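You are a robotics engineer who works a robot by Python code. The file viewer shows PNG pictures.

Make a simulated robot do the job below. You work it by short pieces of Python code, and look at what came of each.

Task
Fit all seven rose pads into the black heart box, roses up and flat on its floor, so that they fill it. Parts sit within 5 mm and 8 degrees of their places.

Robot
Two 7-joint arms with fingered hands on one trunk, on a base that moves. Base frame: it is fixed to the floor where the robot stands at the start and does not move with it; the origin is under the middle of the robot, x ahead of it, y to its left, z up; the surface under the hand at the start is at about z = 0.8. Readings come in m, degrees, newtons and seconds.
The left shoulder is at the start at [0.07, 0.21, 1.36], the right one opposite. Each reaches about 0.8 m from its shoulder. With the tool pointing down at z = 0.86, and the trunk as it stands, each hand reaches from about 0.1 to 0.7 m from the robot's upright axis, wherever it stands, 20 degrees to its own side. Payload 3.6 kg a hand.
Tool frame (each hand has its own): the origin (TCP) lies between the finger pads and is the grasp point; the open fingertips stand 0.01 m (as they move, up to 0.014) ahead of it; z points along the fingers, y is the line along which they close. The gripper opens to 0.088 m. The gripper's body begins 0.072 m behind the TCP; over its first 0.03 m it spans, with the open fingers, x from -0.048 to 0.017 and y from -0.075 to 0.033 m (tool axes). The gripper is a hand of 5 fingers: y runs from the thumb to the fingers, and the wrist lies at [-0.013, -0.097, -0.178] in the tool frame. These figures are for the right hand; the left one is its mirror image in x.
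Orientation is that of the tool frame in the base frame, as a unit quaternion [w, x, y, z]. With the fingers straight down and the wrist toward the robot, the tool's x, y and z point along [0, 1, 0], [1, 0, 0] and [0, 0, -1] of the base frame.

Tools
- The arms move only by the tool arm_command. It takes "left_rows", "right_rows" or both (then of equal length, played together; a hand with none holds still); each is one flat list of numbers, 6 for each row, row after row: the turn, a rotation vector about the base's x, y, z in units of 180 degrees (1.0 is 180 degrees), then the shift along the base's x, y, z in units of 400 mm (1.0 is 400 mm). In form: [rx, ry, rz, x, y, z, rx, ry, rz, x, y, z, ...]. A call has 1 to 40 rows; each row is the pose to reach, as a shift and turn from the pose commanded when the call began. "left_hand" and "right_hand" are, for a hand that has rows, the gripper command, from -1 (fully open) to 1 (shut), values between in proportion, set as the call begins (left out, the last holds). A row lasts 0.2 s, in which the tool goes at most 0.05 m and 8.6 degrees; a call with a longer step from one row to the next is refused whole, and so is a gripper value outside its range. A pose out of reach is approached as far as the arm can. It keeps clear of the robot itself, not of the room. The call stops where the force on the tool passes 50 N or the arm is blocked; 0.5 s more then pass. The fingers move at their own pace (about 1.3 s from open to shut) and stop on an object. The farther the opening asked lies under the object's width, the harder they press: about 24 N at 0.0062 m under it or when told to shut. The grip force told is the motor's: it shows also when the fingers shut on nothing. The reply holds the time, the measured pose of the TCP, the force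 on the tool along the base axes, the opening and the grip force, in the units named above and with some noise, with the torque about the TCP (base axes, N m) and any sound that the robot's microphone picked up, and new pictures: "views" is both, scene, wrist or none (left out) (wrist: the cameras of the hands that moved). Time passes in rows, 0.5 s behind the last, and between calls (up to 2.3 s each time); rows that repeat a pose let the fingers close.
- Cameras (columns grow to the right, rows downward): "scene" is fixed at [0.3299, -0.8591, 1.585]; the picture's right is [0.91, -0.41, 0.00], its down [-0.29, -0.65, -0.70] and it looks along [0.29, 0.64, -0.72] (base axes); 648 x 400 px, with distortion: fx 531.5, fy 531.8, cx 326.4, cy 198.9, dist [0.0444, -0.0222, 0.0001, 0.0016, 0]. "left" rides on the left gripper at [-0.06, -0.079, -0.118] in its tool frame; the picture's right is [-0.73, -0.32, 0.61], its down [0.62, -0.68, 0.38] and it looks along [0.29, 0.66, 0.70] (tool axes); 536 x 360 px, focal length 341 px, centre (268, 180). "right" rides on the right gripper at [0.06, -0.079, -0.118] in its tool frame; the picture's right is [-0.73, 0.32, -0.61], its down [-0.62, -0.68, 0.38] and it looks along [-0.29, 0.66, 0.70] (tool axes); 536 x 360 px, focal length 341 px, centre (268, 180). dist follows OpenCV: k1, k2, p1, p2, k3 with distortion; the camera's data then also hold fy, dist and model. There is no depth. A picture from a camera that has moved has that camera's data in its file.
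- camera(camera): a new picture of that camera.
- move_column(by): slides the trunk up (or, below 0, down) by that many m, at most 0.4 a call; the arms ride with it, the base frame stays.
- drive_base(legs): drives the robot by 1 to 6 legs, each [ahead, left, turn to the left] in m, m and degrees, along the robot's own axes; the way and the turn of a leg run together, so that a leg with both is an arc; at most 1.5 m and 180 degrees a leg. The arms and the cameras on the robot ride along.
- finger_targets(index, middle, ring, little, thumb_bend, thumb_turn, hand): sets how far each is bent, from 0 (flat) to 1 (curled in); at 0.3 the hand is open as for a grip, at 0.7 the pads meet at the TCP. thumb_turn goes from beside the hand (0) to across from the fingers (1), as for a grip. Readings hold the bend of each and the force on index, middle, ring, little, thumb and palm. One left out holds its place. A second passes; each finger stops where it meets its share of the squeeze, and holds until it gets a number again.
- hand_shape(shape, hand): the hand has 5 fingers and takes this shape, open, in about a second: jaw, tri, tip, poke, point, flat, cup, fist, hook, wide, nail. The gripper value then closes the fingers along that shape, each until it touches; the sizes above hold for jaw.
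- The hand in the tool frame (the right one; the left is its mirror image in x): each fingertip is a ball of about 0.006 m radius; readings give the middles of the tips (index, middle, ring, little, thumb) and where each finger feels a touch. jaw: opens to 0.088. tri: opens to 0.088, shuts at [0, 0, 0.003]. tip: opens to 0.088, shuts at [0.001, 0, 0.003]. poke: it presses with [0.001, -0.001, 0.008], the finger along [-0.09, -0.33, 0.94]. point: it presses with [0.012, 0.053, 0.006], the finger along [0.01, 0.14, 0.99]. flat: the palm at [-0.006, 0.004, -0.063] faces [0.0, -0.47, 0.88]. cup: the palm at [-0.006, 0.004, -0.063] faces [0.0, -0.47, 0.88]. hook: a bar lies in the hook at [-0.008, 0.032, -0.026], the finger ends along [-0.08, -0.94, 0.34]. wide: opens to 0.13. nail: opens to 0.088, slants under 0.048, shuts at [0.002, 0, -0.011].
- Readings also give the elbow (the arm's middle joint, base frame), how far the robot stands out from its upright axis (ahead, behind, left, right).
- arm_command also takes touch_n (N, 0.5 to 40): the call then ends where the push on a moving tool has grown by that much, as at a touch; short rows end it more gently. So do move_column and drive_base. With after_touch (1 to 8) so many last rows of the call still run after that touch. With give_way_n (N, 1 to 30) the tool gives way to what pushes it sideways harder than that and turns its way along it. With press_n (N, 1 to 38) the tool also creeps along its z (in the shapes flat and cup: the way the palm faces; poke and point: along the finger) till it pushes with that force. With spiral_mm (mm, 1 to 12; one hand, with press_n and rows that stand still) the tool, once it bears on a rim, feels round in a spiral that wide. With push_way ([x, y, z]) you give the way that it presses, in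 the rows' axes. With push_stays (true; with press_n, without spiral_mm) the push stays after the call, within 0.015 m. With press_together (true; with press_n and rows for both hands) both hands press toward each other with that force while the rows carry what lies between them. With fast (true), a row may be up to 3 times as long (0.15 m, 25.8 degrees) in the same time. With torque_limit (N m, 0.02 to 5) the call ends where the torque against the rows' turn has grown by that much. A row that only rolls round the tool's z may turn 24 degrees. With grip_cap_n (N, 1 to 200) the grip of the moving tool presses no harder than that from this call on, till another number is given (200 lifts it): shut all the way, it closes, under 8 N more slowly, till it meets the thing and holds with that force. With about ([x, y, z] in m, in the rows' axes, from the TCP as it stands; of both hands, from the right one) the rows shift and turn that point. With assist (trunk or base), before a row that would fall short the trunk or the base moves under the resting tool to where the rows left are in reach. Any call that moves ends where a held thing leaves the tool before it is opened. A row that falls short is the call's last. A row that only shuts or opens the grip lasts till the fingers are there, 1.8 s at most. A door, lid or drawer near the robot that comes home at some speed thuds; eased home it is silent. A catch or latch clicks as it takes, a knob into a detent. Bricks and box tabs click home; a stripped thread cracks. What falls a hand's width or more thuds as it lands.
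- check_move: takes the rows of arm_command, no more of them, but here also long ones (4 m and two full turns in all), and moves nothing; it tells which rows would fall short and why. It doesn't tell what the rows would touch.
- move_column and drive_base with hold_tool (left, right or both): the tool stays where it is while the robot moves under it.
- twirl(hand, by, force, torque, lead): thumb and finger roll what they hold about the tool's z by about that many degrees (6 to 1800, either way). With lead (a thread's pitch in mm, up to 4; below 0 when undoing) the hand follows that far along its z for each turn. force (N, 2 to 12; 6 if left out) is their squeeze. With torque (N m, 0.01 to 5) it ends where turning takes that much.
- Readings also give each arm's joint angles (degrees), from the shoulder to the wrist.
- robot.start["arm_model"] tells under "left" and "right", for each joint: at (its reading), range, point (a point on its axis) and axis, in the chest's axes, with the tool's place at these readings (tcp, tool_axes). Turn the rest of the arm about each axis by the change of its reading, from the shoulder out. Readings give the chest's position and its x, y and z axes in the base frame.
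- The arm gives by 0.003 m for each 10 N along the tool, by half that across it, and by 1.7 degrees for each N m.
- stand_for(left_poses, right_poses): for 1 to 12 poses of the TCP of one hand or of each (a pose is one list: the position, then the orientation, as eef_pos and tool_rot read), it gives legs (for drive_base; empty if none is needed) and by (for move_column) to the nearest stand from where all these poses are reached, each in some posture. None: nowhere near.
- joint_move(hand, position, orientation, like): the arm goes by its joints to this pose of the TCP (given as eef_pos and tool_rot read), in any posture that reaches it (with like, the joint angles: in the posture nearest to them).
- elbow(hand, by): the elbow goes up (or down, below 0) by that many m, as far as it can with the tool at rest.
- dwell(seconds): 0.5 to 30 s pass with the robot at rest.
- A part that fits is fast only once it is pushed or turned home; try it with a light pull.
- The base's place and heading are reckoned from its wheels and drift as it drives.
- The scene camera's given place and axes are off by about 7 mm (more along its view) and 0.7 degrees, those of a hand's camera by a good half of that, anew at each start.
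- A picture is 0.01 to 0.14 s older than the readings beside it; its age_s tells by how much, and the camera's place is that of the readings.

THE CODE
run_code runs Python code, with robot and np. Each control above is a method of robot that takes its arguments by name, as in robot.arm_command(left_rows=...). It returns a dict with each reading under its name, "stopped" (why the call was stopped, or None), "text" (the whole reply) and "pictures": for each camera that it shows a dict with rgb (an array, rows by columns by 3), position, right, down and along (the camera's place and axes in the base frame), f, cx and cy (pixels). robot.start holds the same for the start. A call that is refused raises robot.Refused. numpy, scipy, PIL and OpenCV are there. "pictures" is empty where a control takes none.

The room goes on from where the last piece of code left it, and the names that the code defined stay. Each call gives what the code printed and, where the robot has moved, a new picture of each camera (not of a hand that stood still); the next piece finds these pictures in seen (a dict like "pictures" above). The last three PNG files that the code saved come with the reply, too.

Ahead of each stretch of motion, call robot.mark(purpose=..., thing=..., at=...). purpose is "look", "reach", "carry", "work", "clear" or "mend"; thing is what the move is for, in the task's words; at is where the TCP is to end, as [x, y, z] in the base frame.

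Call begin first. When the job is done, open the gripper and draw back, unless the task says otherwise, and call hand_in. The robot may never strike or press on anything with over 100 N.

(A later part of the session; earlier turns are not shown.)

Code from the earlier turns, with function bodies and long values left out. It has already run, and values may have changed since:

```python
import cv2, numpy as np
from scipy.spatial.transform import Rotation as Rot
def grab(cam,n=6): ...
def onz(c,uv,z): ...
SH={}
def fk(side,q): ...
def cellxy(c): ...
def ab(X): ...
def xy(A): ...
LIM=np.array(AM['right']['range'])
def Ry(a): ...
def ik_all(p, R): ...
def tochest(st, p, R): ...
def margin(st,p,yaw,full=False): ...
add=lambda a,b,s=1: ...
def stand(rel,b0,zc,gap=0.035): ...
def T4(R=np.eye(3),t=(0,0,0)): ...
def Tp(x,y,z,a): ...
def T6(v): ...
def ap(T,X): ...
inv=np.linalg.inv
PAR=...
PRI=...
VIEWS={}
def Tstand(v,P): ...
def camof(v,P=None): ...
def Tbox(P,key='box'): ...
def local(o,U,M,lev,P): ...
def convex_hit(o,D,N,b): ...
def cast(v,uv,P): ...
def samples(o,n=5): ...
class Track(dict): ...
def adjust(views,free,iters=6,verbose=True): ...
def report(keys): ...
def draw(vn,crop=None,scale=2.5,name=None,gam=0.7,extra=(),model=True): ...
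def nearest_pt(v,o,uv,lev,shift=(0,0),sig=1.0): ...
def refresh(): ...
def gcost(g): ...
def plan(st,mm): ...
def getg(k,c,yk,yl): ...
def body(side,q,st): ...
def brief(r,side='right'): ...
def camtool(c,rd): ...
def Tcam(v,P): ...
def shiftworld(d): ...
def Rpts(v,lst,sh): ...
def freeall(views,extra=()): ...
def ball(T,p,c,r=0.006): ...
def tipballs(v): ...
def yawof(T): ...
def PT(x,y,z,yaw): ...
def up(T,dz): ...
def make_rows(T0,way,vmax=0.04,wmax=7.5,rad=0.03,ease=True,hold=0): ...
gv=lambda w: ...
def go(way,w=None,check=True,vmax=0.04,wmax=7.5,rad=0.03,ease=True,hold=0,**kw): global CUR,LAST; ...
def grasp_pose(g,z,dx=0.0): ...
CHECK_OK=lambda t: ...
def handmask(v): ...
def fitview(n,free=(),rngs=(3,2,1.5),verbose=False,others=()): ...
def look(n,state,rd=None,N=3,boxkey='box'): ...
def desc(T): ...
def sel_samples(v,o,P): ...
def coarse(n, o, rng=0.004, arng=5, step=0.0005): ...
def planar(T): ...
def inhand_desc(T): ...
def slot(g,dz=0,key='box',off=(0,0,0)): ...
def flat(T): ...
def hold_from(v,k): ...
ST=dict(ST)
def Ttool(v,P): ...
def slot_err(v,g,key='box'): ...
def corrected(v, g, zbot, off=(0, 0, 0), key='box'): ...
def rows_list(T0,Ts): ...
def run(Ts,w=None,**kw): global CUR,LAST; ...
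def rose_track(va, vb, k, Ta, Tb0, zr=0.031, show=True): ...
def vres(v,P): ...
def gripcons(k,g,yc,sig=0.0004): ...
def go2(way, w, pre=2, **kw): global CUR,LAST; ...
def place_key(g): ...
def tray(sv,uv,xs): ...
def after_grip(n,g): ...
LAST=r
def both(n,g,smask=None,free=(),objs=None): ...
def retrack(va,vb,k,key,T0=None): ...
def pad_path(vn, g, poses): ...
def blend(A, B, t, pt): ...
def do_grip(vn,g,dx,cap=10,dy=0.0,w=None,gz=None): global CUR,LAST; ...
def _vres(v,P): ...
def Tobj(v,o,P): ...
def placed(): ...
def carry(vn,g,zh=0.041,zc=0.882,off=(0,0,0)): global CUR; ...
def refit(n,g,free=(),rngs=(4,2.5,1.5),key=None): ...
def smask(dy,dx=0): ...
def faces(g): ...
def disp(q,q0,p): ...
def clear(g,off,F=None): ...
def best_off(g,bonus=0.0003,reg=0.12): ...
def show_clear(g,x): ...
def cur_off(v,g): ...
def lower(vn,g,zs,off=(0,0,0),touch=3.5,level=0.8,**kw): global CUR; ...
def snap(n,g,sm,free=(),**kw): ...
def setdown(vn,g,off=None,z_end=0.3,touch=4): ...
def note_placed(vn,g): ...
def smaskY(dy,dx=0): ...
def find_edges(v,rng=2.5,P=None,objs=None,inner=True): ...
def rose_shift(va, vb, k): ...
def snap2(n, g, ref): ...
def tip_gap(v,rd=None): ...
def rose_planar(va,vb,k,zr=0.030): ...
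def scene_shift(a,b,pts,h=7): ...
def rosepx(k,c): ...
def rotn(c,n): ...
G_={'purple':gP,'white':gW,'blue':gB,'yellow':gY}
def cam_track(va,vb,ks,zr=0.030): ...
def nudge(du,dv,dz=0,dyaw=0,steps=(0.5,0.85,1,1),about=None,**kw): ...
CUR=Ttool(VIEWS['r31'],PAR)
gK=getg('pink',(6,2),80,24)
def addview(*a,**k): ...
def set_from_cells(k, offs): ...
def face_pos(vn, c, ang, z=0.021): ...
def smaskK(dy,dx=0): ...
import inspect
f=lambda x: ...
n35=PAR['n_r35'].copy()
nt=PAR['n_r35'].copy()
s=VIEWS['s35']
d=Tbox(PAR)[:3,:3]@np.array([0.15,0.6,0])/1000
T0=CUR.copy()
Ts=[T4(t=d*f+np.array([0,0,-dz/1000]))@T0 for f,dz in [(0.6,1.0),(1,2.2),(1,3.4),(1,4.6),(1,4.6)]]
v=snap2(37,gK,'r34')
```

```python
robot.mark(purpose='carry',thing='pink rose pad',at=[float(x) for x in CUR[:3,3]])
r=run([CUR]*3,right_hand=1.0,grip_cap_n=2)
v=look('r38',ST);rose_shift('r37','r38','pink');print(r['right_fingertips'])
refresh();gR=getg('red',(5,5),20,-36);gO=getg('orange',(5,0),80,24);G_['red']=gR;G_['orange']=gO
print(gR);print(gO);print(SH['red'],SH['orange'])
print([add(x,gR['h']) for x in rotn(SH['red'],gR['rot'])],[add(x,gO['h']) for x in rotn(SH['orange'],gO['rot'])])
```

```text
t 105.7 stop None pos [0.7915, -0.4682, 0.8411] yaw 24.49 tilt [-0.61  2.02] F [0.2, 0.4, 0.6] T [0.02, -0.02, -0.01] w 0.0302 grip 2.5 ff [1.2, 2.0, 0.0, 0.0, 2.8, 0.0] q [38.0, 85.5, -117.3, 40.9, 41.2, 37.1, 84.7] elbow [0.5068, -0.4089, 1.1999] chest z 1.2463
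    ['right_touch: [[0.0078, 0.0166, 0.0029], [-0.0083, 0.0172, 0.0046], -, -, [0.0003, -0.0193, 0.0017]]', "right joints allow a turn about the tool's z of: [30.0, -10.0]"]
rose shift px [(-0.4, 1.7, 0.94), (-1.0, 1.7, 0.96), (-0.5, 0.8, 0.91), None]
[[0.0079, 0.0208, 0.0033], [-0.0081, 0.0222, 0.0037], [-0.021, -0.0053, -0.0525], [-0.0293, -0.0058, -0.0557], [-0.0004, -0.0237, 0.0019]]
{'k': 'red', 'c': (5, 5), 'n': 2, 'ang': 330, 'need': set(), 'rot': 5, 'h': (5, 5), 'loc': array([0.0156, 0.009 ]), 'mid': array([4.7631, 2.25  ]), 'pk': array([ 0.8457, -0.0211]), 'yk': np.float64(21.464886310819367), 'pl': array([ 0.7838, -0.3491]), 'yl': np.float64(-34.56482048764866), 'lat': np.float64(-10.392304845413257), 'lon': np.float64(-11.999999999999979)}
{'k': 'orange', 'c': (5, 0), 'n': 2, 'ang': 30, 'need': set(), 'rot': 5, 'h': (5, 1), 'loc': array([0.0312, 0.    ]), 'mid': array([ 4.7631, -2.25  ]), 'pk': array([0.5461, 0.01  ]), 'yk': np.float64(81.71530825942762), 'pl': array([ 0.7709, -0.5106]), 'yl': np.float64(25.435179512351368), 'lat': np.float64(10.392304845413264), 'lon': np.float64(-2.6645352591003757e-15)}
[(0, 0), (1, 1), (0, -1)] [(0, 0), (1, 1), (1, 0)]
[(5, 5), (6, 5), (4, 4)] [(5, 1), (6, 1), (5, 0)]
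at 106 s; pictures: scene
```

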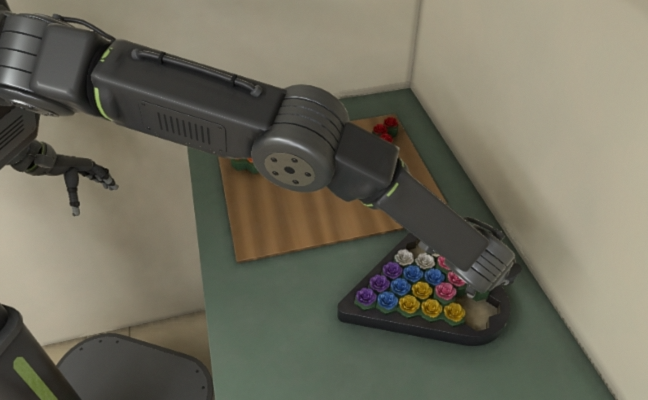

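```python
Thover=grasp_pose(gR,0.868);print(desc(Thover))
way=[up(CUR,0.043),up(Thover,0.014),Thover]
rows=[0.]*12+make_rows(CUR,way+[grasp_pose(gR,0.828)],0.04,7.5,0.012,True,1)
print(robot.check_move(right_rows=rows)['text'])
Tpl=slot(gR,0.010)@inv(Tp(*PAR['b_red'][:2],PAR['zb'][0],PAR['b_red'][2]))@grasp_pose(gR,0.828);print(desc(Tpl))
rows=make_rows(CUR,way+[grasp_pose(gR,0.828),grasp_pose(gR,0.885),up(Tpl,0.045),Tpl],0.04,7.5,0.012,True,1);print(len(rows)//6)
try: print(robot.check_move(right_rows=rows[::1][-240:])['text'])
except Exception as e: print(e)
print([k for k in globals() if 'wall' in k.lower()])
```

```text
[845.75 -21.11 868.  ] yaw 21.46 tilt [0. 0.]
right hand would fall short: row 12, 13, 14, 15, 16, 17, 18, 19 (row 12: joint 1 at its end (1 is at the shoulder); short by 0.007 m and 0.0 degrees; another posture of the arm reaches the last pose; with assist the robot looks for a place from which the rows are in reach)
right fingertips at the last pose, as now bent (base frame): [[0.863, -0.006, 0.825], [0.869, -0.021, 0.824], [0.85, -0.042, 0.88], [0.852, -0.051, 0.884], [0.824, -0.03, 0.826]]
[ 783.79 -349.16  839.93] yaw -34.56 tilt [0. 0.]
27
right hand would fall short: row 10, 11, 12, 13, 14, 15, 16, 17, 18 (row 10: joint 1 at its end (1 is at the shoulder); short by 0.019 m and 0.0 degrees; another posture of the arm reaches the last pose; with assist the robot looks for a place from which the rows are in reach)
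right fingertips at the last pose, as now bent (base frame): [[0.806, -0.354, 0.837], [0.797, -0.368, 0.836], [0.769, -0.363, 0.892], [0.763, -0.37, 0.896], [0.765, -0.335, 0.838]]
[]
at 106 s; pictures: scene
```

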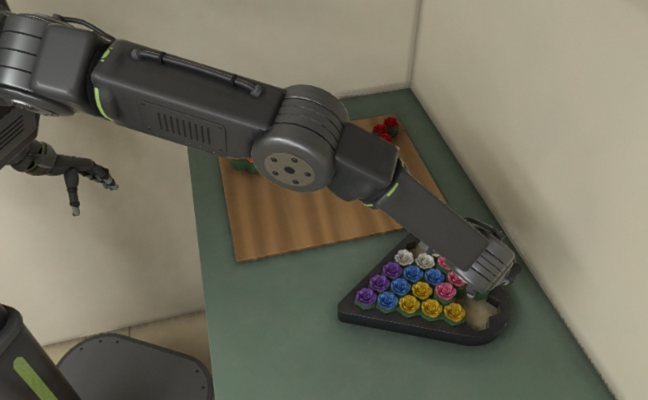

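```python
import types
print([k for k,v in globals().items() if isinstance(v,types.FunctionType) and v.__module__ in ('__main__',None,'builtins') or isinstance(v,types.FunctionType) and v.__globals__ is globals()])
print(robot.start['arm_model']['right'])
print({k:v for k,v in LAST.items() if k not in('pictures','text')})
print(LAST['text'])
```

```text
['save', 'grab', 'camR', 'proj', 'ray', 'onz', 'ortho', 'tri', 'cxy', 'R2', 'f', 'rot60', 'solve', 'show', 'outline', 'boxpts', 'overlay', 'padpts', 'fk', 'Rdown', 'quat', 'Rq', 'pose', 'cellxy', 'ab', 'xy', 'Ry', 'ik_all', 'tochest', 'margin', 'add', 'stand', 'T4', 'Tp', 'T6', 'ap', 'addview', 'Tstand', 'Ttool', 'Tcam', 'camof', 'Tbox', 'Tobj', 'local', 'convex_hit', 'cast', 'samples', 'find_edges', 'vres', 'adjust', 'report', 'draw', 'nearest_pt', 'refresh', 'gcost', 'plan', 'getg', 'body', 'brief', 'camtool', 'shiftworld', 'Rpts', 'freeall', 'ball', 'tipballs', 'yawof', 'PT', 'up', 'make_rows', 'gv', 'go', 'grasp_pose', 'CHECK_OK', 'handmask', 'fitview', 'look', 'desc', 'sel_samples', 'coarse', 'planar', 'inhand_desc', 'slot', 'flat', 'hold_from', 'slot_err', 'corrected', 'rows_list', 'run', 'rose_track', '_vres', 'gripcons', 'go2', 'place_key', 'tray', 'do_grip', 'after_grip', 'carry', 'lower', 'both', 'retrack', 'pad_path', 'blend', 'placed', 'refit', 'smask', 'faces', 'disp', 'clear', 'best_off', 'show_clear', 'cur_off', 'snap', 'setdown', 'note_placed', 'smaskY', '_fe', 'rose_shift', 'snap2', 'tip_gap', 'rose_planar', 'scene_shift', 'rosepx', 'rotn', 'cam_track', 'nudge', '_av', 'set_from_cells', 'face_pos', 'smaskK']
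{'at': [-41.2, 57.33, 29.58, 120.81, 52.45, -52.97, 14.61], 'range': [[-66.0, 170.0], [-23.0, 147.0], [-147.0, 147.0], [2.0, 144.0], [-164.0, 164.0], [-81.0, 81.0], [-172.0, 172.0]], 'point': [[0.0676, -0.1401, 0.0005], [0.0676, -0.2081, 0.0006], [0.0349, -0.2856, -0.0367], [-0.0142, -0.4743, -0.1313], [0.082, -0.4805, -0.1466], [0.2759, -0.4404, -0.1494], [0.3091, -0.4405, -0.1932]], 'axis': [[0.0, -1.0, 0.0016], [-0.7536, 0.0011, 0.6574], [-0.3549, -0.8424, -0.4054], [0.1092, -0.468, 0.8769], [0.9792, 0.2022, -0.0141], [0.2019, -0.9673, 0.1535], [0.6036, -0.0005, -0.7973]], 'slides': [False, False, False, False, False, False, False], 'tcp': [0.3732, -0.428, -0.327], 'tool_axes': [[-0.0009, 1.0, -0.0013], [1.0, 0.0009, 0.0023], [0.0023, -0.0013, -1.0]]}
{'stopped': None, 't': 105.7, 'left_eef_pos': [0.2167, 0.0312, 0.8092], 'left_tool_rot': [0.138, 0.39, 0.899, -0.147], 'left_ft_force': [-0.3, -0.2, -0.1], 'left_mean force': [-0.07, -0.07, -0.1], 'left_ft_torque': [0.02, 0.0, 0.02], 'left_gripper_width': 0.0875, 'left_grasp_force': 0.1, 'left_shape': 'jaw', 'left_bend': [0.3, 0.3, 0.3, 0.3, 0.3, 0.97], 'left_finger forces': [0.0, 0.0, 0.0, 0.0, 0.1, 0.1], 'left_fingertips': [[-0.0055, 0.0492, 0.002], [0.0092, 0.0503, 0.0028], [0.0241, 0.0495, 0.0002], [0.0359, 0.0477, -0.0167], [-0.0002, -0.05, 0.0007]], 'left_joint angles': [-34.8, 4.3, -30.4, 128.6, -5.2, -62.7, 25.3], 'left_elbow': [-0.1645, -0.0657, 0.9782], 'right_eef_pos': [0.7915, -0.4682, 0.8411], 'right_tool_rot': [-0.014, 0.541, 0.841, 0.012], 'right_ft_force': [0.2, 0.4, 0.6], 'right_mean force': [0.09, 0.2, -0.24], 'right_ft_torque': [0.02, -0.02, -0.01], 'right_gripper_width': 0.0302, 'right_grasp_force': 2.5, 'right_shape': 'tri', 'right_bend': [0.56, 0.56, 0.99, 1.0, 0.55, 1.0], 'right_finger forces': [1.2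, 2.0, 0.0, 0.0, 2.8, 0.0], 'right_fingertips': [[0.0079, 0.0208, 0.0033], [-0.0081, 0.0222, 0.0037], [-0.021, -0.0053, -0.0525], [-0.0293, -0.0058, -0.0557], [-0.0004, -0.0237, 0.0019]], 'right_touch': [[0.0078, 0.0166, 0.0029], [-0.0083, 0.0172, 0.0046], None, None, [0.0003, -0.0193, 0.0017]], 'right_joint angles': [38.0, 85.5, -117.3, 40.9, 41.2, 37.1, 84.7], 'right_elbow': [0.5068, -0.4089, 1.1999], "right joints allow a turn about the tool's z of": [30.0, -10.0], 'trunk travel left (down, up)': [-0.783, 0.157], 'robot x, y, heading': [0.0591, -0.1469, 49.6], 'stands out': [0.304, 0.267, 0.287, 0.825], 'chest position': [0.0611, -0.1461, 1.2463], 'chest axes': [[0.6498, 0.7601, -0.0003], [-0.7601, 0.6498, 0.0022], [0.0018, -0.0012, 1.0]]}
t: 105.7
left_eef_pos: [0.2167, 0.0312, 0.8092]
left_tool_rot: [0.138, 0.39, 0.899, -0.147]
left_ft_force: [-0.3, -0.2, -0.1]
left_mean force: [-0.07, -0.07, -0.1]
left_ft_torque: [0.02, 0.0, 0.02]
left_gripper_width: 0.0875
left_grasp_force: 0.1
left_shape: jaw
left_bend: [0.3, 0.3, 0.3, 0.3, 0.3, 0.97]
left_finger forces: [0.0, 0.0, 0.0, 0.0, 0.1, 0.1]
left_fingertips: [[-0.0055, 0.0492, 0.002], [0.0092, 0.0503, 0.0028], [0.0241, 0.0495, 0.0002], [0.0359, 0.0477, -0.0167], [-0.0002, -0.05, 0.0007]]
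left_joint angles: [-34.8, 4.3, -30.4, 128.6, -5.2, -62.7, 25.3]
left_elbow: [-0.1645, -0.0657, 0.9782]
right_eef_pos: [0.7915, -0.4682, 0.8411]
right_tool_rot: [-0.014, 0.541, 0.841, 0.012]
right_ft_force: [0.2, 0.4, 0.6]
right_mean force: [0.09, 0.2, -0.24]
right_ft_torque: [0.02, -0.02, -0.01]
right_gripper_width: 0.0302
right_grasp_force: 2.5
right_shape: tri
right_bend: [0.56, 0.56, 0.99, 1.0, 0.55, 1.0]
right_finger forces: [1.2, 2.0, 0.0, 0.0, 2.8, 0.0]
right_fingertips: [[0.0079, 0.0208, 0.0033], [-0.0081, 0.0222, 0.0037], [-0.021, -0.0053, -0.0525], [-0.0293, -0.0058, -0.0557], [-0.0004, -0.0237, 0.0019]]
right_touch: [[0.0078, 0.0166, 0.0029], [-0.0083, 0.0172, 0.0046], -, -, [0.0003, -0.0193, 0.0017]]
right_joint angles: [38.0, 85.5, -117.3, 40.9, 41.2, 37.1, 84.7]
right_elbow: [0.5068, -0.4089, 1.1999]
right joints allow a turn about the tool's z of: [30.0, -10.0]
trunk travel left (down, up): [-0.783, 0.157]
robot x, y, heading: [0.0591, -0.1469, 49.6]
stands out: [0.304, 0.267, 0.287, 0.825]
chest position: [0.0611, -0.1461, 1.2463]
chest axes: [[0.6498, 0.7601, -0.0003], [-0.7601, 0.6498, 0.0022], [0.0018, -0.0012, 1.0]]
at 106 s; pictures: none, as the robot has not moved
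```

```python
st=(0.0611,-0.1461,49.5,1.2463)
def postures(T,st=st,n=14):
    q,el,d=ik_all(*tochest(st,T[:3,3],T[:3,:3]))
    if q is None: print('out of reach',d);return
    q2=q.copy();q2[:,0]+=180;q2[:,1]=180-q2[:,1];q2[:,2]+=180
    out=[]
    for Q in (q,q2):
        for flip in (0,1):
            Z=Q.copy()
            if flip: Z[:,4]+=180;Z[:,5]*=-1;Z[:,6]+=180
            Z=(Z+180)%360-180;m=np.minimum(Z-LIM[:,0],LIM[:,1]-Z).min(1)
            idx=np.where(m>0)[0]
            for i in idx[::max(1,len(idx)//n)]: out.append((round(float(el[i,2]+st[3]),3),Z[i].round(0).tolist(),round(float(m[i]))))
    print(desc(T),'d',round(d,4))
    for o in out:
        if o[1][5]>0 or True: print('  ',o)
postures(CUR,n=8);postures(grasp_pose(gR,0.828),n=8);postures(grasp_pose(gR,0.882),n=8);postures(Tpl,n=8)
for k,v in VIEWS.items():
    if k[0]=='r' and 'rd' in v: print(k,v['rd'].get('right_joint angles'))
print(VIEWS['r33'].keys())
```

```text
2.0, -120.0, 64.0, 124.0], 17)
   (1.056, [7.0, 46.0, 80.0, 42.0, -145.0, 71.0, 116.0], 10)
   (1.104, [41.0, 50.0, 121.0, 42.0, 156.0, 74.0, 91.0], 7)
   (1.141, [55.0, 57.0, 138.0, 42.0, 131.0, 67.0, 82.0], 9)
   (1.194, [162.0, 95.0, 131.0, 42.0, -156.0, -35.0, -89.0], 8)
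   (1.116, [151.0, 119.0, -147.0, 42.0, 105.0, -46.0, -53.0], 0)
   (1.11, [153.0, 121.0, -144.0, 42.0, 100.0, -48.0, -53.0], 3)
   (1.104, [155.0, 122.0, -141.0, 42.0, 95.0, -50.0, -52.0], 6)
   (1.098, [157.0, 123.0, -138.0, 42.0, 90.0, -52.0, -52.0], 9)
   (1.092, [159.0, 125.0, -135.0, 42.0, 86.0, -53.0, -52.0], 11)
   (1.087, [161.0, 126.0, -132.0, 42.0, 81.0, -55.0, -52.0], 9)
   (1.082, [164.0, 127.0, -129.0, 42.0, 77.0, -57.0, -53.0], 6)
   (1.078, [166.0, 128.0, -126.0, 42.0, 72.0, -59.0, -53.0], 4)
   (1.073, [168.0, 129.0, -123.0, 42.0, 68.0, -60.0, -54.0], 2)
   (1.194, [162.0, 95.0, 131.0, 42.0, 24.0, 35.0, 91.0], 8)
   (1.116, [151.0, 119.0, -147.0, 42.0, -75.0, 46.0, 127.0], 0)
   (1.11, [153.0, 121.0, -144.0, 42.0, -80.0, 48.0, 127.0], 3)
   (1.104, [155.0, 122.0, -141.0, 42.0, -85.0, 50.0, 128.0], 6)
   (1.098, [157.0, 123.0, -138.0, 42.0, -90.0, 52.0, 128.0], 9)
   (1.092, [159.0, 125.0, -135.0, 42.0, -94.0, 53.0, 128.0], 11)
   (1.087, [161.0, 126.0, -132.0, 42.0, -99.0, 55.0, 128.0], 9)
   (1.082, [164.0, 127.0, -129.0, 42.0, -103.0, 57.0, 127.0], 6)
   (1.078, [166.0, 128.0, -126.0, 42.0, -108.0, 59.0, 127.0], 4)
   (1.073, [168.0, 129.0, -123.0, 42.0, -112.0, 60.0, 126.0], 2)
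[845.75 -21.11 828.  ] yaw 21.46 tilt [0. 0.] d 0.5742
   (1.188, [81.0, 44.0, -142.0, 45.0, 96.0, -14.0, 49.0], 5)
   (1.15, [65.0, 50.0, -97.0, 45.0, 69.0, -28.0, 44.0], 43)
   (1.101, [46.0, 46.0, -51.0, 45.0, 47.0, -40.0, 31.0], 41)
   (1.061, [37.0, 35.0, -12.0, 45.0, 26.0, -48.0, 15.0], 33)
   (1.043, [38.0, 22.0, 20.0, 45.0, 5.0, -52.0, -2.0], 29)
   (1.054, [46.0, 12.0, 50.0, 45.0, -16.0, -50.0, -19.0], 31)
   (1.089, [58.0, 6.0, 81.0, 45.0, -37.0, -44.0, -36.0], 29)
   (1.137, [71.0, 8.0, 112.0, 45.0, -58.0, -34.0, -51.0], 31)
   (1.18, [81.0, 16.0, 142.0, 45.0, -81.0, -21.0, -61.0], 5)
   (1.188, [81.0, 44.0, -142.0, 45.0, -84.0, 14.0, -131.0], 5)
   (1.156, [68.0, 50.0, -104.0, 45.0, -108.0, 26.0, -134.0], 38)
   (1.115, [51.0, 49.0, -63.0, 45.0, -127.0, 37.0, -145.0], 27)
   (1.076, [39.0, 41.0, -28.0, 45.0, -145.0, 45.0, -158.0], 14)
   (1.05, [36.0, 30.0, 2.0, 45.0, -163.0, 50.0, -172.0], 0)
   (1.077, [54.0, 7.0, 72.0, 45.0, 149.0, 46.0, 149.0], 15)
   (1.116, [65.0, 6.0, 99.0, 45.0, 131.0, 39.0, 135.0], 29)
   (1.157, [76.0, 10.0, 125.0, 45.0, 113.0, 29.0, 124.0], 22)
[845.75 -21.11 882.  ] yaw 21.46 tilt [0. 0.] d 0.5538
   (1.231, [92.0, 50.0, -142.0, 57.0, 85.0, -21.0, 56.0], 5)
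   (1.174, [68.0, 57.0, -91.0, 57.0, 63.0, -37.0, 46.0], 44)
   (1.108, [43.0, 50.0, -40.0, 57.0, 43.0, -50.0, 31.0], 31)
   (1.058, [35.0, 35.0, -3.0, 57.0, 22.0, -59.0, 14.0], 22)
   (1.041, [39.0, 19.0, 26.0, 57.0, 0.0, -63.0, -5.0], 18)
   (1.063, [50.0, 7.0, 55.0, 57.0, -21.0, -60.0, -24.0], 21)
   (1.118, [65.0, 2.0, 85.0, 57.0, -42.0, -51.0, -41.0], 25)
   (1.184, [80.0, 5.0, 115.0, 57.0, -62.0, -37.0, -56.0], 28)
   (1.238, [93.0, 15.0, 144.0, 57.0, -84.0, -21.0, -67.0], 3)
   (1.231, [92.0, 50.0, -142.0, 57.0, -95.0, 21.0, -124.0], 5)
   (1.192, [76.0, 56.0, -107.0, 57.0, -111.0, 32.0, -130.0], 40)
   (1.145, [56.0, 56.0, -68.0, 57.0, -126.0, 43.0, -140.0], 32)
   (1.099, [41.0, 48.0, -34.0, 57.0, -140.0, 52.0, -151.0], 21)
   (1.063, [36.0, 37.0, -8.0, 57.0, -155.0, 58.0, -164.0], 8)
   (1.07, [51.0, 6.0, 59.0, 57.0, 156.0, 59.0, 153.0], 8)
   (1.109, [62.0, 2.0, 81.0, 57.0, 141.0, 52.0, 141.0], 23)
   (1.155, [74.0, 2.0, 102.0, 57.0, 127.0, 44.0, 130.0], 25)
   (1.201, [85.0, 7.0, 124.0, 57.0, 112.0, 33.0, 120.0], 23)
   (1.238, [93.0, 15.0, 144.0, 57.0, 96.0, 21.0, 113.0], 3)
[ 783.79 -349.16  839.93] yaw -34.56 tilt [0. 0.] d 0.4943
   (1.243, [95.0, 35.0, 142.0, 80.0, -30.0, -12.0, -95.0], 5)
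   (1.167, [-31.0, 76.0, 3.0, 80.0, 38.0, -56.0, 96.0], 25)
   (1.076, [-21.0, 54.0, 21.0, 80.0, 22.0, -68.0, 74.0], 13)
   (1.004, [-6.0, 35.0, 38.0, 80.0, 3.0, -73.0, 50.0], 8)
   (0.976, [12.0, 20.0, 57.0, 80.0, -16.0, -70.0, 26.0], 11)
   (1.003, [33.0, 12.0, 78.0, 80.0, -33.0, -61.0, 3.0], 20)
   (1.075, [56.0, 12.0, 101.0, 80.0, -46.0, -46.0, -19.0], 35)
   (1.166, [77.0, 20.0, 123.0, 80.0, -52.0, -29.0, -44.0], 24)
   (1.243, [95.0, 35.0, 142.0, 80.0, 150.0, 12.0, 85.0], 5)
   (1.204, [-26.0, 85.0, -13.0, 80.0, -137.0, 50.0, -74.0], 27)
   (1.155, [-30.0, 72.0, 6.0, 80.0, -144.0, 58.0, -87.0], 20)
   (1.102, [-24.0, 60.0, 16.0, 80.0, -153.0, 65.0, -100.0], 11)
   (1.052, [-17.0, 48.0, 26.0, 80.0, -163.0, 70.0, -113.0], 1)
   (0.985, [24.0, 14.0, 69.0, 80.0, 154.0, 66.0, -167.0], 5)
   (1.063, [53.0, 11.0, 98.0, 80.0, 136.0, 49.0, 164.0], 8)
   (1.114, [65.0, 14.0, 111.0, 80.0, 130.0, 39.0, 151.0], 21)
   (1.166, [77.0, 20.0, 123.0, 80.0, 128.0, 29.0, 136.0], 24)
   (1.214, [87.0, 28.0, 134.0, 80.0, 132.0, 18.0, 115.0], 13)
   (1.277, [-65.0, 117.0, -14.0, 80.0, 52.0, -25.0, 142.0], 1)
   (1.274, [-63.0, 114.0, -11.0, 80.0, 52.0, -27.0, 137.0], 3)
   (1.27, [-62.0, 111.0, -9.0, 80.0, 52.0, -30.0, 133.0], 4)
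   (1.265, [-60.0, 108.0, -6.0, 80.0, 52.0, -32.0, 129.0], 6)
   (1.259, [-60.0, 104.0, -3.0, 80.0, 51.0, -35.0, 126.0], 6)
   (1.252, [-59.0, 101.0, 0.0, 80.0, 50.0, -38.0, 122.0], 7)
   (1.244, [-60.0, 98.0, 5.0, 80.0, 49.0, -40.0, 119.0], 6)
   (1.235, [-64.0, 95.0, 13.0, 80.0, 48.0, -43.0, 115.0], 2)
   (1.277, [-65.0, 117.0, -14.0, 80.0, -128.0, 25.0, -38.0], 1)
   (1.274, [-63.0, 114.0, -11.0, 80.0, -128.0, 27.0, -43.0], 3)
   (1.27, [-62.0, 111.0, -9.0, 80.0, -128.0, 30.0, -47.0], 4)
   (1.265, [-60.0, 108.0, -6.0, 80.0, -128.0, 32.0, -51.0], 6)
   (1.259, [-60.0, 104.0, -3.0, 80.0, -129.0, 35.0, -54.0], 6)
   (1.252, [-59.0, 101.0, 0.0, 80.0, -130.0, 38.0, -58.0], 7)
   (1.244, [-60.0, 98.0, 5.0, 80.0, -131.0, 40.0, -61.0], 6)
   (1.235, [-64.0, 95.0, 13.0, 80.0, -132.0, 43.0, -65.0], 2)
r0 [-41.2, 57.3, 29.6, 120.8, 52.5, -53.0, 14.6]
r1 [-41.1, 57.4, 29.5, 120.6, 52.6, -53.0, 14.5]
r2 [-41.0, 57.6, 29.4, 120.5, 52.6, -53.0, 14.6]
r3 [-41.1, 57.5, 29.5, 120.6, 52.8, -53.0, 14.5]
r4 [15.4, 44.7, -12.2, 87.9, 23.7, -65.4, 39.4]
r5 [14.7, 42.0, -13.4, 82.5, 21.3, -59.8, 39.2]
r6 [-52.3, 34.6, 44.6, 113.3, 18.1, -72.3, 74.4]
r7 [-51.4, 35.1, 42.3, 111.3, 17.1, -70.4, 74.9]
r8 [-51.0, 35.0, 42.0, 110.8, 16.8, -70.0, 74.8]
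r9 [-50.4, 34.8, 41.3, 109.8, 16.2, -69.1, 74.7]
r10 [22.0, 64.8, -32.4, 75.7, 31.1, -78.3, 95.9]
r11 [22.1, 59.9, -33.7, 69.1, 27.6, -74.0, 96.5]
r12 [22.1, 59.9, -33.7, 69.1, 27.7, -74.0, 96.4]
r13 [57.1, 103.0, -111.1, 80.2, -3.2, 8.0, 107.7]
r14 [65.1, 101.3, -119.5, 78.3, 0.7, 7.4, 103.6]
r15 [77.2, 99.6, -132.0, 75.3, 6.5, 7.8, 97.0]
r16 [78.6, 98.8, -135.1, 70.2, 13.9, 17.6, 94.2]
r17 [70.3, 94.3, -134.3, 66.1, 32.4, 23.1, 82.7]
r18 [70.5, 93.6, -135.6, 65.9, 35.5, 23.0, 80.9]
r19 [48.5, 85.0, -84.2, 83.3, -45.9, 29.6, 111.9]
r20 [43.9, 80.6, -84.2, 78.1, -38.8, 26.8, 103.8]
r21 [67.9, 108.2, -121.5, 78.4, -3.6, 12.5, 103.4]
r22 [76.5, 106.3, -130.3, 75.0, -0.1, 13.9, 99.1]
r23 [82.0, 105.4, -136.2, 72.7, 2.6, 14.8, 96.8]
r24 [88.7, 104.6, -143.3, 71.4, 4.8, 14.1, 93.3]
r25 [57.7, 89.4, -96.0, 102.2, -53.4, 53.6, 74.5]
r26 [53.8, 84.6, -97.9, 96.9, -50.4, 49.0, 70.0]
r27 [70.5, 113.7, -127.3, 76.6, 6.9, 19.3, 88.1]
r28 [77.5, 112.2, -134.5, 73.1, 10.0, 21.8, 85.9]
r29 [82.6, 111.6, -138.9, 71.3, 8.9, 21.8, 86.1]
r30 [84.4, 111.1, -140.8, 70.3, 9.5, 22.0, 85.5]
r31 [84.2, 111.5, -140.6, 70.9, 9.4, 21.7, 85.3]
r32 [29.9, 61.8, -43.6, 84.7, -98.4, 43.9, 154.5]
r33 [28.2, 57.6, -44.3, 78.6, -97.6, 40.2, 149.2]
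r34 [44.5, 94.6, -111.3, 51.8, 23.2, 30.0, 90.8]
r35 [41.6, 89.1, -116.0, 45.2, 34.7, 34.9, 86.9]
r36 [39.0, 86.7, -117.1, 42.3, 39.7, 36.6, 85.0]
r37 [38.0, 85.5, -117.3, 41.0, 41.1, 37.1, 84.7]
r38 [38.0, 85.5, -117.3, 40.9, 41.2, 37.1, 84.7]
dict_keys(['name', 'kind', 'c', 'state', 'stand', 'masks', 'pts', 'E', 'boxkey', 'rd', 'Tc', 'Tt', 'img'])
at 106 s; pictures: none, as the robot has not moved
```

```python
def Tq(q,st=st):
    p,R,pts,ax=fk('right',q);Rz=Rot.from_euler('z',st[2],degrees=True).as_matrix()
    return T4(Rz@R,Rz@p+[st[0],st[1],st[3]])
def allq(T,st=st):
    q,el,d=ik_all(*tochest(st,T[:3,3],T[:3,:3]))
    if q is None: return None,None
    q2=q.copy();q2[:,0]+=180;q2[:,1]=180-q2[:,1];q2[:,2]+=180;Zs=[];E=[]
    for Q in (q,q2):
        for flip in (0,1):
            Z=Q.copy()
            if flip: Z[:,4]+=180;Z[:,5]*=-1;Z[:,6]+=180
            Z=(Z+180)%360-180;m=np.minimum(Z-LIM[:,0],LIM[:,1]-Z).min(1);Zs.append(Z[m>0]);E.append(el[m>0,2]+st[3])
    return np.vstack(Zs),np.concatenate(E)
def nearq(T,q0,st=st):
    Z,E=allq(T,st);i=np.linalg.norm(Z-q0,axis=1).argmin();return Z[i]
q0=np.array(LAST['right_joint angles']);print(desc(Tq(q0)))
A=up(CUR,0.043);qa=nearq(A,q0);B=up(Thover,0.014);qb=nearq(B,qa);print(qa.round(),qb.round())
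for f in np.linspace(0,1,9): print(desc(Tq(qa+(qb-qa)*f)))
def chk(way,T0=None,pre=0,rad=0.012):
    rows=[0.]*6*pre+make_rows(CUR if T0 is None else T0,way,0.04,7.5,rad,True,1)
    t=robot.check_move(right_rows=rows[:240])['text'];return len(rows)//6,t.split('\n')[0][:210]
Tg=grasp_pose(gR,0.828)
for name,mid in [('straight',[]),('yaw+',[PT(0.82,-0.24,0.885,40)]),('yaw-',[PT(0.82,-0.24,0.885,5)]),('yaw--',[PT(0.81,-0.35,0.885,-5)]),('in',[PT(0.77,-0.24,0.885,23)]),('out',[PT(0.85,-0.24,0.885,23)]),('joint',[Tq(qa+(qb-qa)*f) for f in (0.25,0.5,0.75)])]:
    print(name,chk([A]+mid+[B,Thover,Tg],rad=0.012))
```

```text
[ 789.82 -468.2   843.86] yaw 24.51 tilt [-0.31  2.15]
[  40.   95. -107.   51.   24.   33.   92.] [ 72.  57. -99.  57.  66. -35.  48.]
[ 788.92 -464.87  886.2 ] yaw 24.73 tilt [-0.38  2.55]
[ 821.77 -414.67  868.86] yaw 23.58 tilt [4.76 3.47]
[ 848.45 -362.42  857.05] yaw 21.93 tilt [8.4  3.88]
[ 868.16 -308.3   850.  ] yaw 20.12 tilt [10.46  3.85]
[ 880.27 -252.38  847.32] yaw 18.52 tilt [10.93  3.51]
[ 884.26 -194.81  849.  ] yaw 17.54 tilt [9.92 2.96]
[ 879.74 -136.1   855.34] yaw 17.53 tilt [7.57 2.26]
[866.5  -77.19 866.83] yaw 18.78 tilt [4.16 1.32]
[844.58 -19.48 883.9 ] yaw 21.46 tilt [ 0.01 -0.03]
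straight (17, 'right hand would fall short: row 10, 11, 12, 13, 14, 15, 16, 17 (row 10: joint 1 at its end (1 is at the shoulder); short by 0.009 m and 0.0 degrees; another posture of the arm reaches the last pose; with assis')
yaw+ (17, 'right hand would fall short: row 13, 14, 15, 16, 17 (row 13: joint 5, 7 at its end (1 is at the shoulder); short by 0.03 m and 3.0 degrees; another posture of the arm reaches the last pose; with assist the robo')
yaw- (17, 'every row is in reach')
yaw-- (18, 'every row is in reach')
in (17, 'every row is in reach')
out (17, 'right hand would fall short: row 9, 10, 11, 12, 13, 14, 15, 16, 17 (row 9: joint 1 at its end (1 is at the shoulder); short by 0.03 m and 0.0 degrees; another posture of the arm reaches the last pose; with assi')
joint (18, 'every row is in reach')
at 106 s; pictures: scene
```

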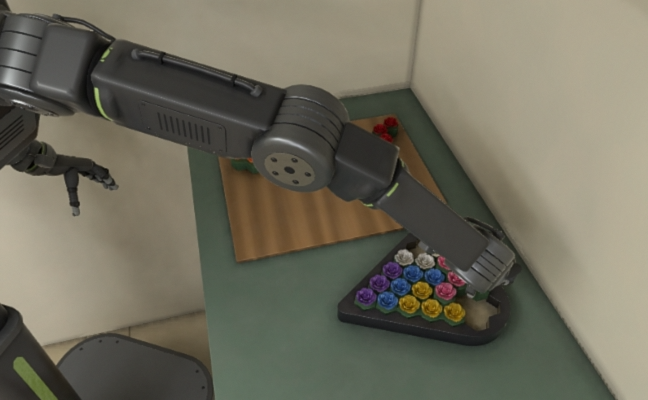

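```python
c=camof(VIEWS['s35'])
Wp=np.array([onz(c,uv,0.80) for uv in [(412,89),(530,272),(613,398)]]).reshape(3,-1);print(Wp.round(3),ab(Wp).round(3))
for T in (CUR,Tg,Tpl,grasp_pose(gO,0.828)):
    X=ap(T,np.array([[0,0.062,0],[0.02,0.062,-0.03],[-0.048,0.062,-0.03],[0.06,-0.079,-0.118],[0.09,-0.079,-0.118]]));print(ab(X)[:,0].round(3))
for x in (0.78,0.80,0.82):
    for yw in (0,8,16,23):
        mid=[PT(x,-0.26,0.885,yw)]
        print(x,yw,chk([A]+mid+[B,Thover,Tg,up(Tg,0.055),up(Tpl,0.045),Tpl],pre=2))
```

```text
[[ 1.006  0.134  0.8  ]
 [ 0.914 -0.458  0.8  ]
 [ 0.879 -0.693  0.8  ]] [[ 0.968  0.304]
 [ 0.979 -0.296]
 [ 0.984 -0.533]]
[0.909 0.898 0.937 0.761 0.744]
[0.89  0.88  0.915 0.738 0.723]
[0.888 0.896 0.868 0.785 0.798]
[0.535 0.515 0.583 0.479 0.449]
0.78 0 (29, 'every row is in reach')
0.78 8 (29, 'every row is in reach')
0.78 16 (29, 'every row is in reach')
0.78 23 (29, 'every row is in reach')
0.8 0 (29, 'every row is in reach')
0.8 8 (29, 'every row is in reach')
0.8 16 (29, 'every row is in reach')
0.8 23 (29, 'every row is in reach')
0.82 0 (29, 'every row is in reach')
0.82 8 (29, 'every row is in reach')
0.82 16 (29, 'right hand would fall short: row 12, 13, 14, 15, 16, 17, 18, 19, 20 (row 12: joint 1 at its end (1 is at the shoulder); short by 0.02 m and 0.0 degrees; another posture of the arm reaches the last pose; with as')
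0.82 23 (29, 'right hand would fall short: row 12, 13, 14, 15, 16, 17, 18, 19, 20 (row 12: joint 1 at its end (1 is at the shoulder); short by 0.018 m and 0.0 degrees; another posture of the arm reaches the last pose; with a')
at 106 s; pictures: scene
```

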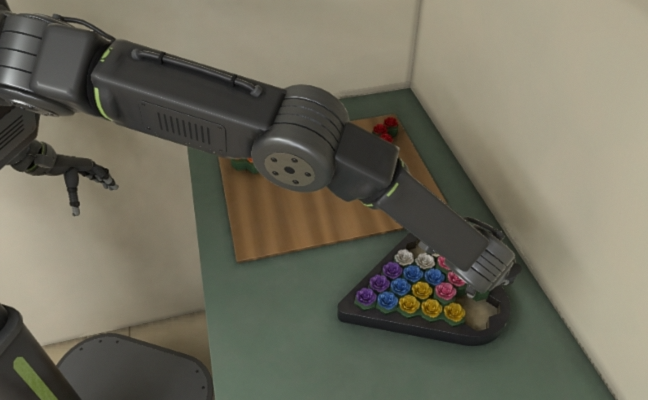

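```python
robot.mark(purpose='clear',thing='pink rose pad',at=[float(x) for x in A[:3,3]])
r=go2([A],0.046,rad=0.012,hold=0)
key=place_key(gK);ST['pink']=key;print(key,PAR[key],PRI[key])
v=look('r39',ST);fitview('r39',[key]);placed()
c,_=grab('scene',5);s=addview('s39','scene',c,LAST,ST,masks=smaskK(-6));s['toolview']='r39'
draw('r39',None,2,'a.png');draw('s39',(420,210,560,330),7,'b.png')
```

```text
4 rows t 108.7 stop None pos [0.7896, -0.4671, 0.8843] yaw 24.49 tilt [-0.61  2.02] F [0.1, 0.0, -0.1] T [-0.02, 0.03, 0.04] w 0.0467 grip 0.0 ff [0.0, 0.0, 0.0, 0.1, 0.0, 0.0] q [44.0, 95.3, -110.5, 51.6, 22.6, 32.2, 92.9] elbow [0.4931, -0.4335, 1.239] chest z 1.2463
    ["right joints allow a turn about the tool's z of: [30.0, -20.0]"]
x_pink [ 0.1559 -0.018   5.236 ] (array([ 0.1559, -0.018 ,  5.236 ]), array([0.002, 0.002, 0.03 ]))
{'r39': (96, 0.53)}
pink [[-0.78, -1.57], [-1.06, -1.57], [-0.65, -1.33], [-0.65, -1.8]] yaw 0.43
purple [[-1.0, -0.17], [-1.02, -0.13], [-0.98, -0.2]] yaw 0.06
yellow [[-0.7, -0.08], [-0.51, 0.25], [-0.89, -0.41], [-1.08, -0.09]] yaw 0.61
blue [[-0.09, 0.53], [-0.1, 0.82], [-0.18, 0.67], [-0.01, 0.38]] yaw 0.27
white [[-0.62, 0.47], [-0.37, 0.89], [-0.38, 0.05], [-0.62, -0.37]] yaw -0.77
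at 109 s; pictures: scene, right, a.png, b.png
```

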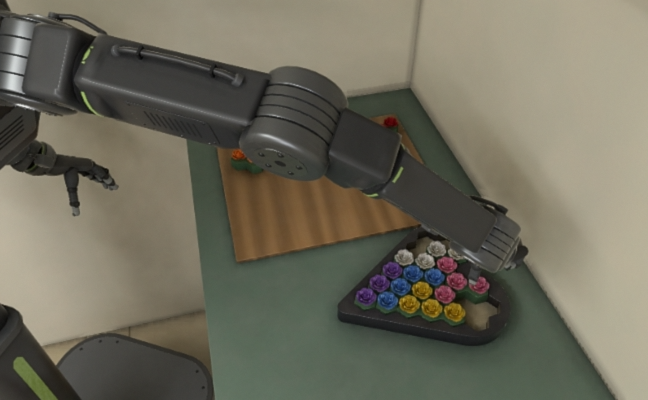

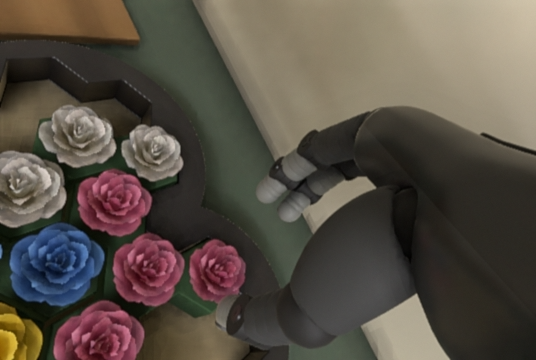

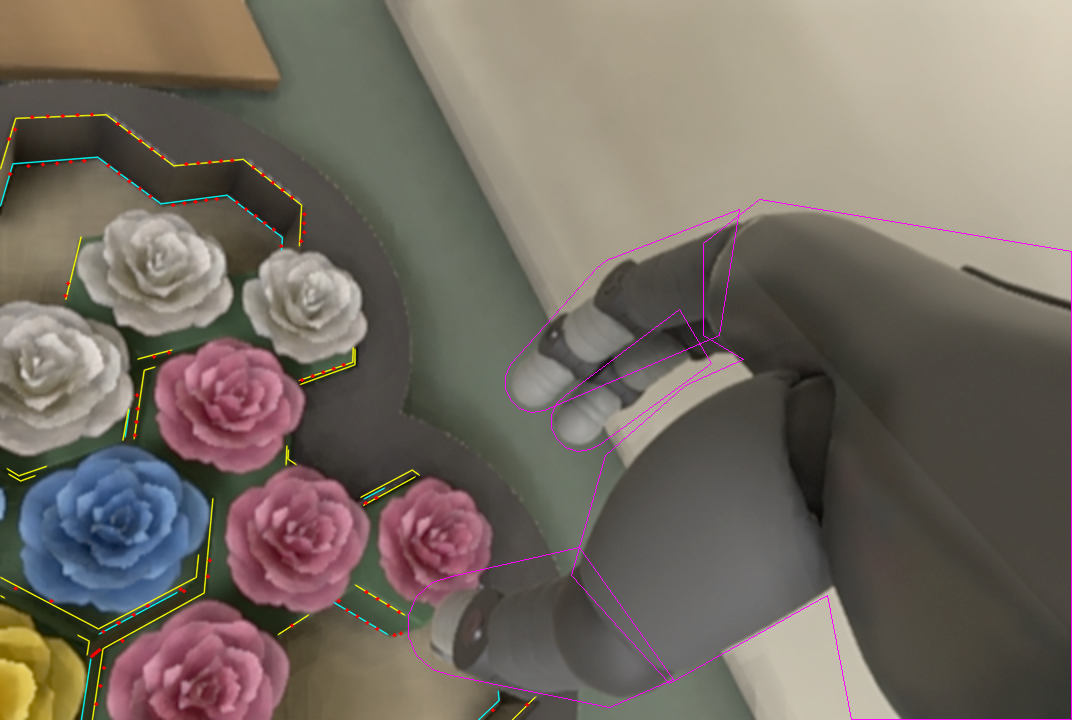

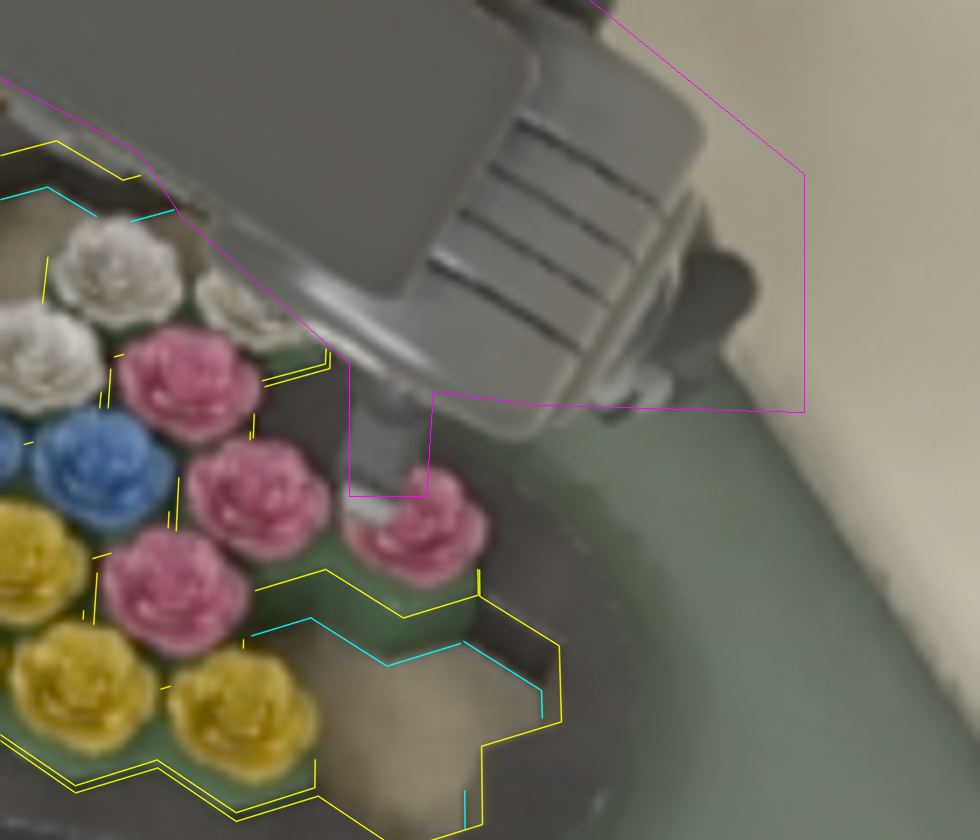

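```python
robot.mark(purpose='reach',thing='red rose pad',at=[float(x) for x in Tg[:3,3]])
r=go([PT(0.79,-0.26,0.887,13),up(Thover,0.012),Thover],w=0.084,rad=0.03,hold=1)
if r:
    print(r['right_fingertips'])
    v=look('r40',ST);PAR['b_red']=planar(Tobj(v,'red',PAR)@coarse('r40','red',0.008,6));fitview('r40',['b_red']);report(['b_red','n_r40']);print(desc(Ttool(v,PAR)))
    c,_=grab('scene',6);s=addview('s40','scene',c,LAST,ST,masks=[]);s['toolview']='r40'
    draw('r40',None,2,'a.png');draw('s40',(330,210,530,350),5,'b.png')
```

```text
15 rows t 113.8 stop None pos [0.8486, -0.0215, 0.8652] yaw 21.60 tilt [-0.26 -0.38] F [0.6, 0.8, 0.1] T [0.02, -0.01, 0.01] w 0.0808 grip 0.0 ff [0.1, 0.0, 0.0, 0.0, 0.0, 0.1] q [38.7, 44.8, -27.0, 53.9, 36.1, -51.3, 24.8] elbow [0.5273, -0.2395, 1.0856] chest z 1.2482
    ["right joints allow a turn about the tool's z of: [60.0, -40.0]"]
[[0.0072, 0.0443, 0.0043], [-0.007, 0.0492, 0.0027], [-0.0217, -0.0057, -0.0475], [-0.0303, -0.0068, -0.0513], [0.0004, -0.0487, 0.0023]]
coarse red 35 0.059 [ 0.5 -0.5] -0.4
{'r40': (37, 0.13)}
b_red [ 829.35  -28.71 -145.3 ] +- [0.74 0.72 4.55]
n_r40 [-0.   -0.   -0.2  -0.03  0.13 -0.  ] +- [0.7  0.7  0.54 1.49 1.49 1.5 ]
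[848.79 -23.38 864.74] yaw 21.33 tilt [-0.3  -0.29]
at 114 s; pictures: scene, right, a.png, b.png
```

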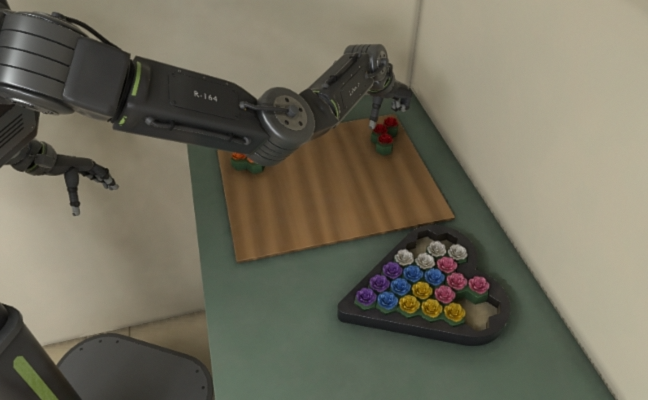

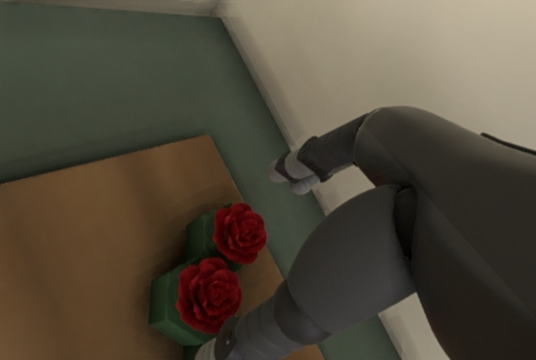

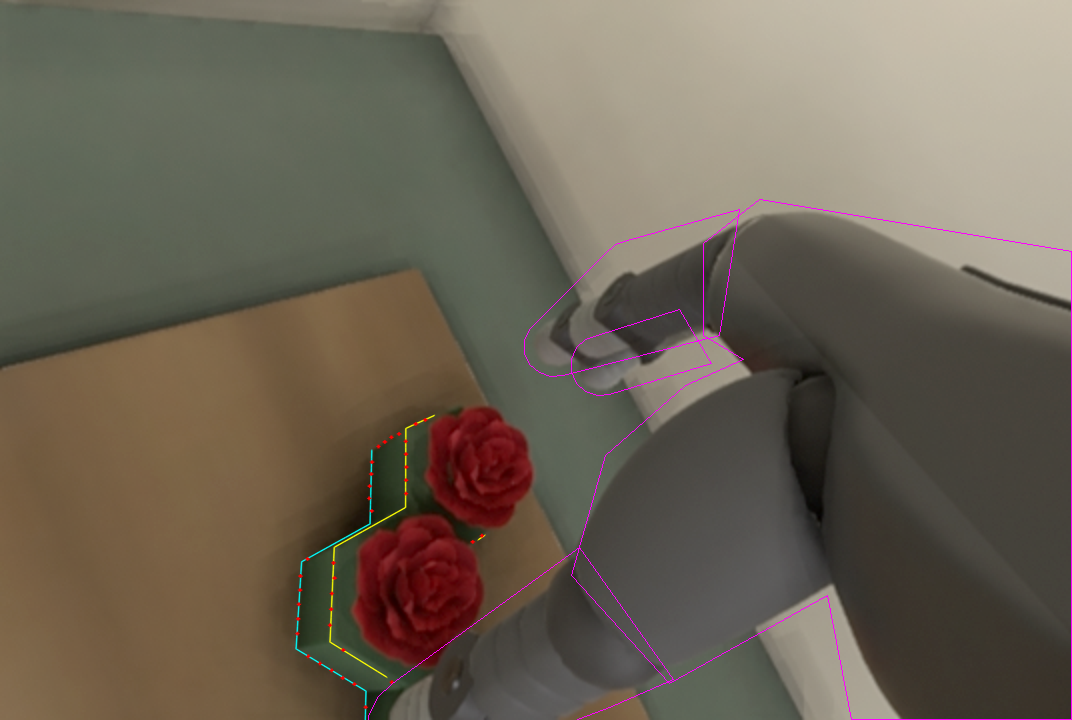

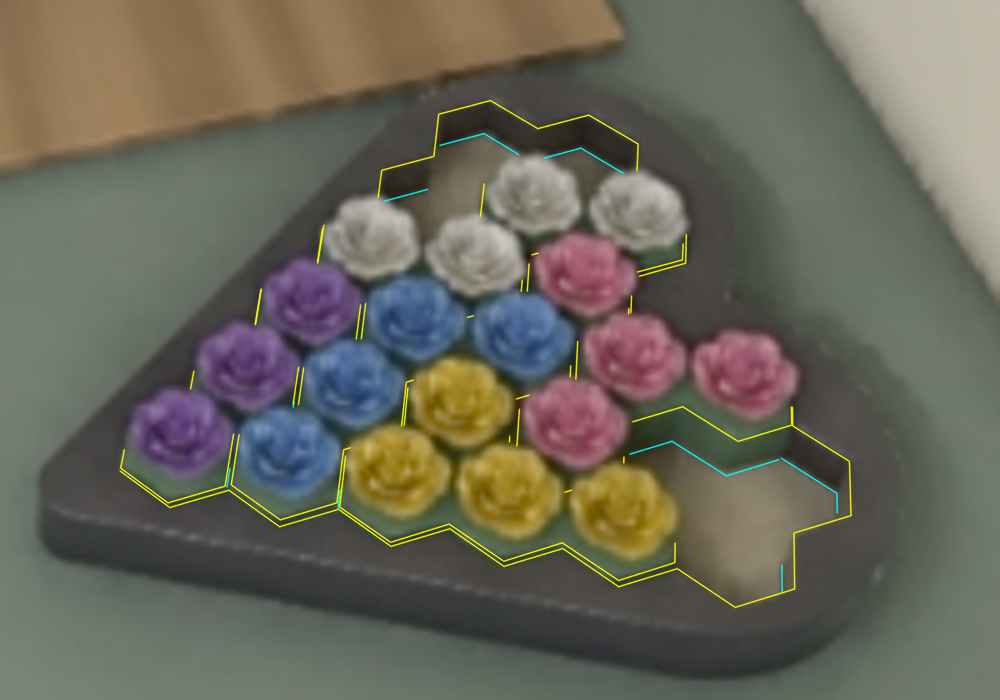

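```python
rd=VIEWS['r40']['rd'];print(rd['right_fingertips'],rd['right_gripper_width'],rd.get('right_bend'))
refresh();gR=getg('red',(5,5),20,-36);G_['red']=gR;print(gR['pk'],gR['yk'])
for k,v in VIEWS.items():
    if k[0]=='r' and 'rd' in v and v['rd'].get('right_gripper_width',0)>0.055: print(k,v['rd']['right_gripper_width'],v['rd']['right_grasp_force'],np.array(v['rd']['right_fingertips'])[[0,1,4]].tolist())
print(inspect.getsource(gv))
c,rr=grab('right',1);print(rr['right_fingertips'] if isinstance(rr,dict) and 'right_fingertips' in rr else type(rr))
```

```text
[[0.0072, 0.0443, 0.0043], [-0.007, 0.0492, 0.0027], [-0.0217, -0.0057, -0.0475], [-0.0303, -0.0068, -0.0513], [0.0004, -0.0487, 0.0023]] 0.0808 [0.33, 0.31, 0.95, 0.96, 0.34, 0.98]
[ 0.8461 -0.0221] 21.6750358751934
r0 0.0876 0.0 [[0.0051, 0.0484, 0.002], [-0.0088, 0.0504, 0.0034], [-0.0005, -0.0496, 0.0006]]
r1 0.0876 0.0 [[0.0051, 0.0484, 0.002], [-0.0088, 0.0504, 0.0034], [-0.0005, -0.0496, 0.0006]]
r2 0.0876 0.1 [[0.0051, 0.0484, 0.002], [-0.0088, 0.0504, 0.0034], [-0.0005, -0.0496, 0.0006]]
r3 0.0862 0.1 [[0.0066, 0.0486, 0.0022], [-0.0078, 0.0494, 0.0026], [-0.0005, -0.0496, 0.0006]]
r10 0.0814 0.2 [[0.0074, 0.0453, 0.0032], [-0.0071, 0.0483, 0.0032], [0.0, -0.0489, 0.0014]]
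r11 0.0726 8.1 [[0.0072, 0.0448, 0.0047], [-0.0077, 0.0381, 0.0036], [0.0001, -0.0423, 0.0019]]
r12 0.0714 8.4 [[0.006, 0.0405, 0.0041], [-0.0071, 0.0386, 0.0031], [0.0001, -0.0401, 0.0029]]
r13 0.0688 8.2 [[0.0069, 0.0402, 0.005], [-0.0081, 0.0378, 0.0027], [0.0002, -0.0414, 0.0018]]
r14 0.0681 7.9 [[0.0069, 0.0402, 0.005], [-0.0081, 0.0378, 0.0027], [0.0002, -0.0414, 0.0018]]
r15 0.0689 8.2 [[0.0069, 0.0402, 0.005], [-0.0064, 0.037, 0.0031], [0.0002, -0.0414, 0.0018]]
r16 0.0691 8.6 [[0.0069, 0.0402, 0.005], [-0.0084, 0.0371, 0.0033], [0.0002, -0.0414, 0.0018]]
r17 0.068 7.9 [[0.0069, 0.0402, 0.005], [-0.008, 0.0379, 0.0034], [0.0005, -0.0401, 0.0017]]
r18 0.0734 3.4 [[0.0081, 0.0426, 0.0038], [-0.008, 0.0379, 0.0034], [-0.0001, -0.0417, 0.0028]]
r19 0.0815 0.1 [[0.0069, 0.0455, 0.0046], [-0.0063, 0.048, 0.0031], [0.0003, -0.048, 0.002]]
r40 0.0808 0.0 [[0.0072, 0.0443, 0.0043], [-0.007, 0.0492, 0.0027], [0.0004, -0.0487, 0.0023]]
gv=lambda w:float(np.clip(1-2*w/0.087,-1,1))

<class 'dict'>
at 114 s; pictures: none, as the robot has not moved
```

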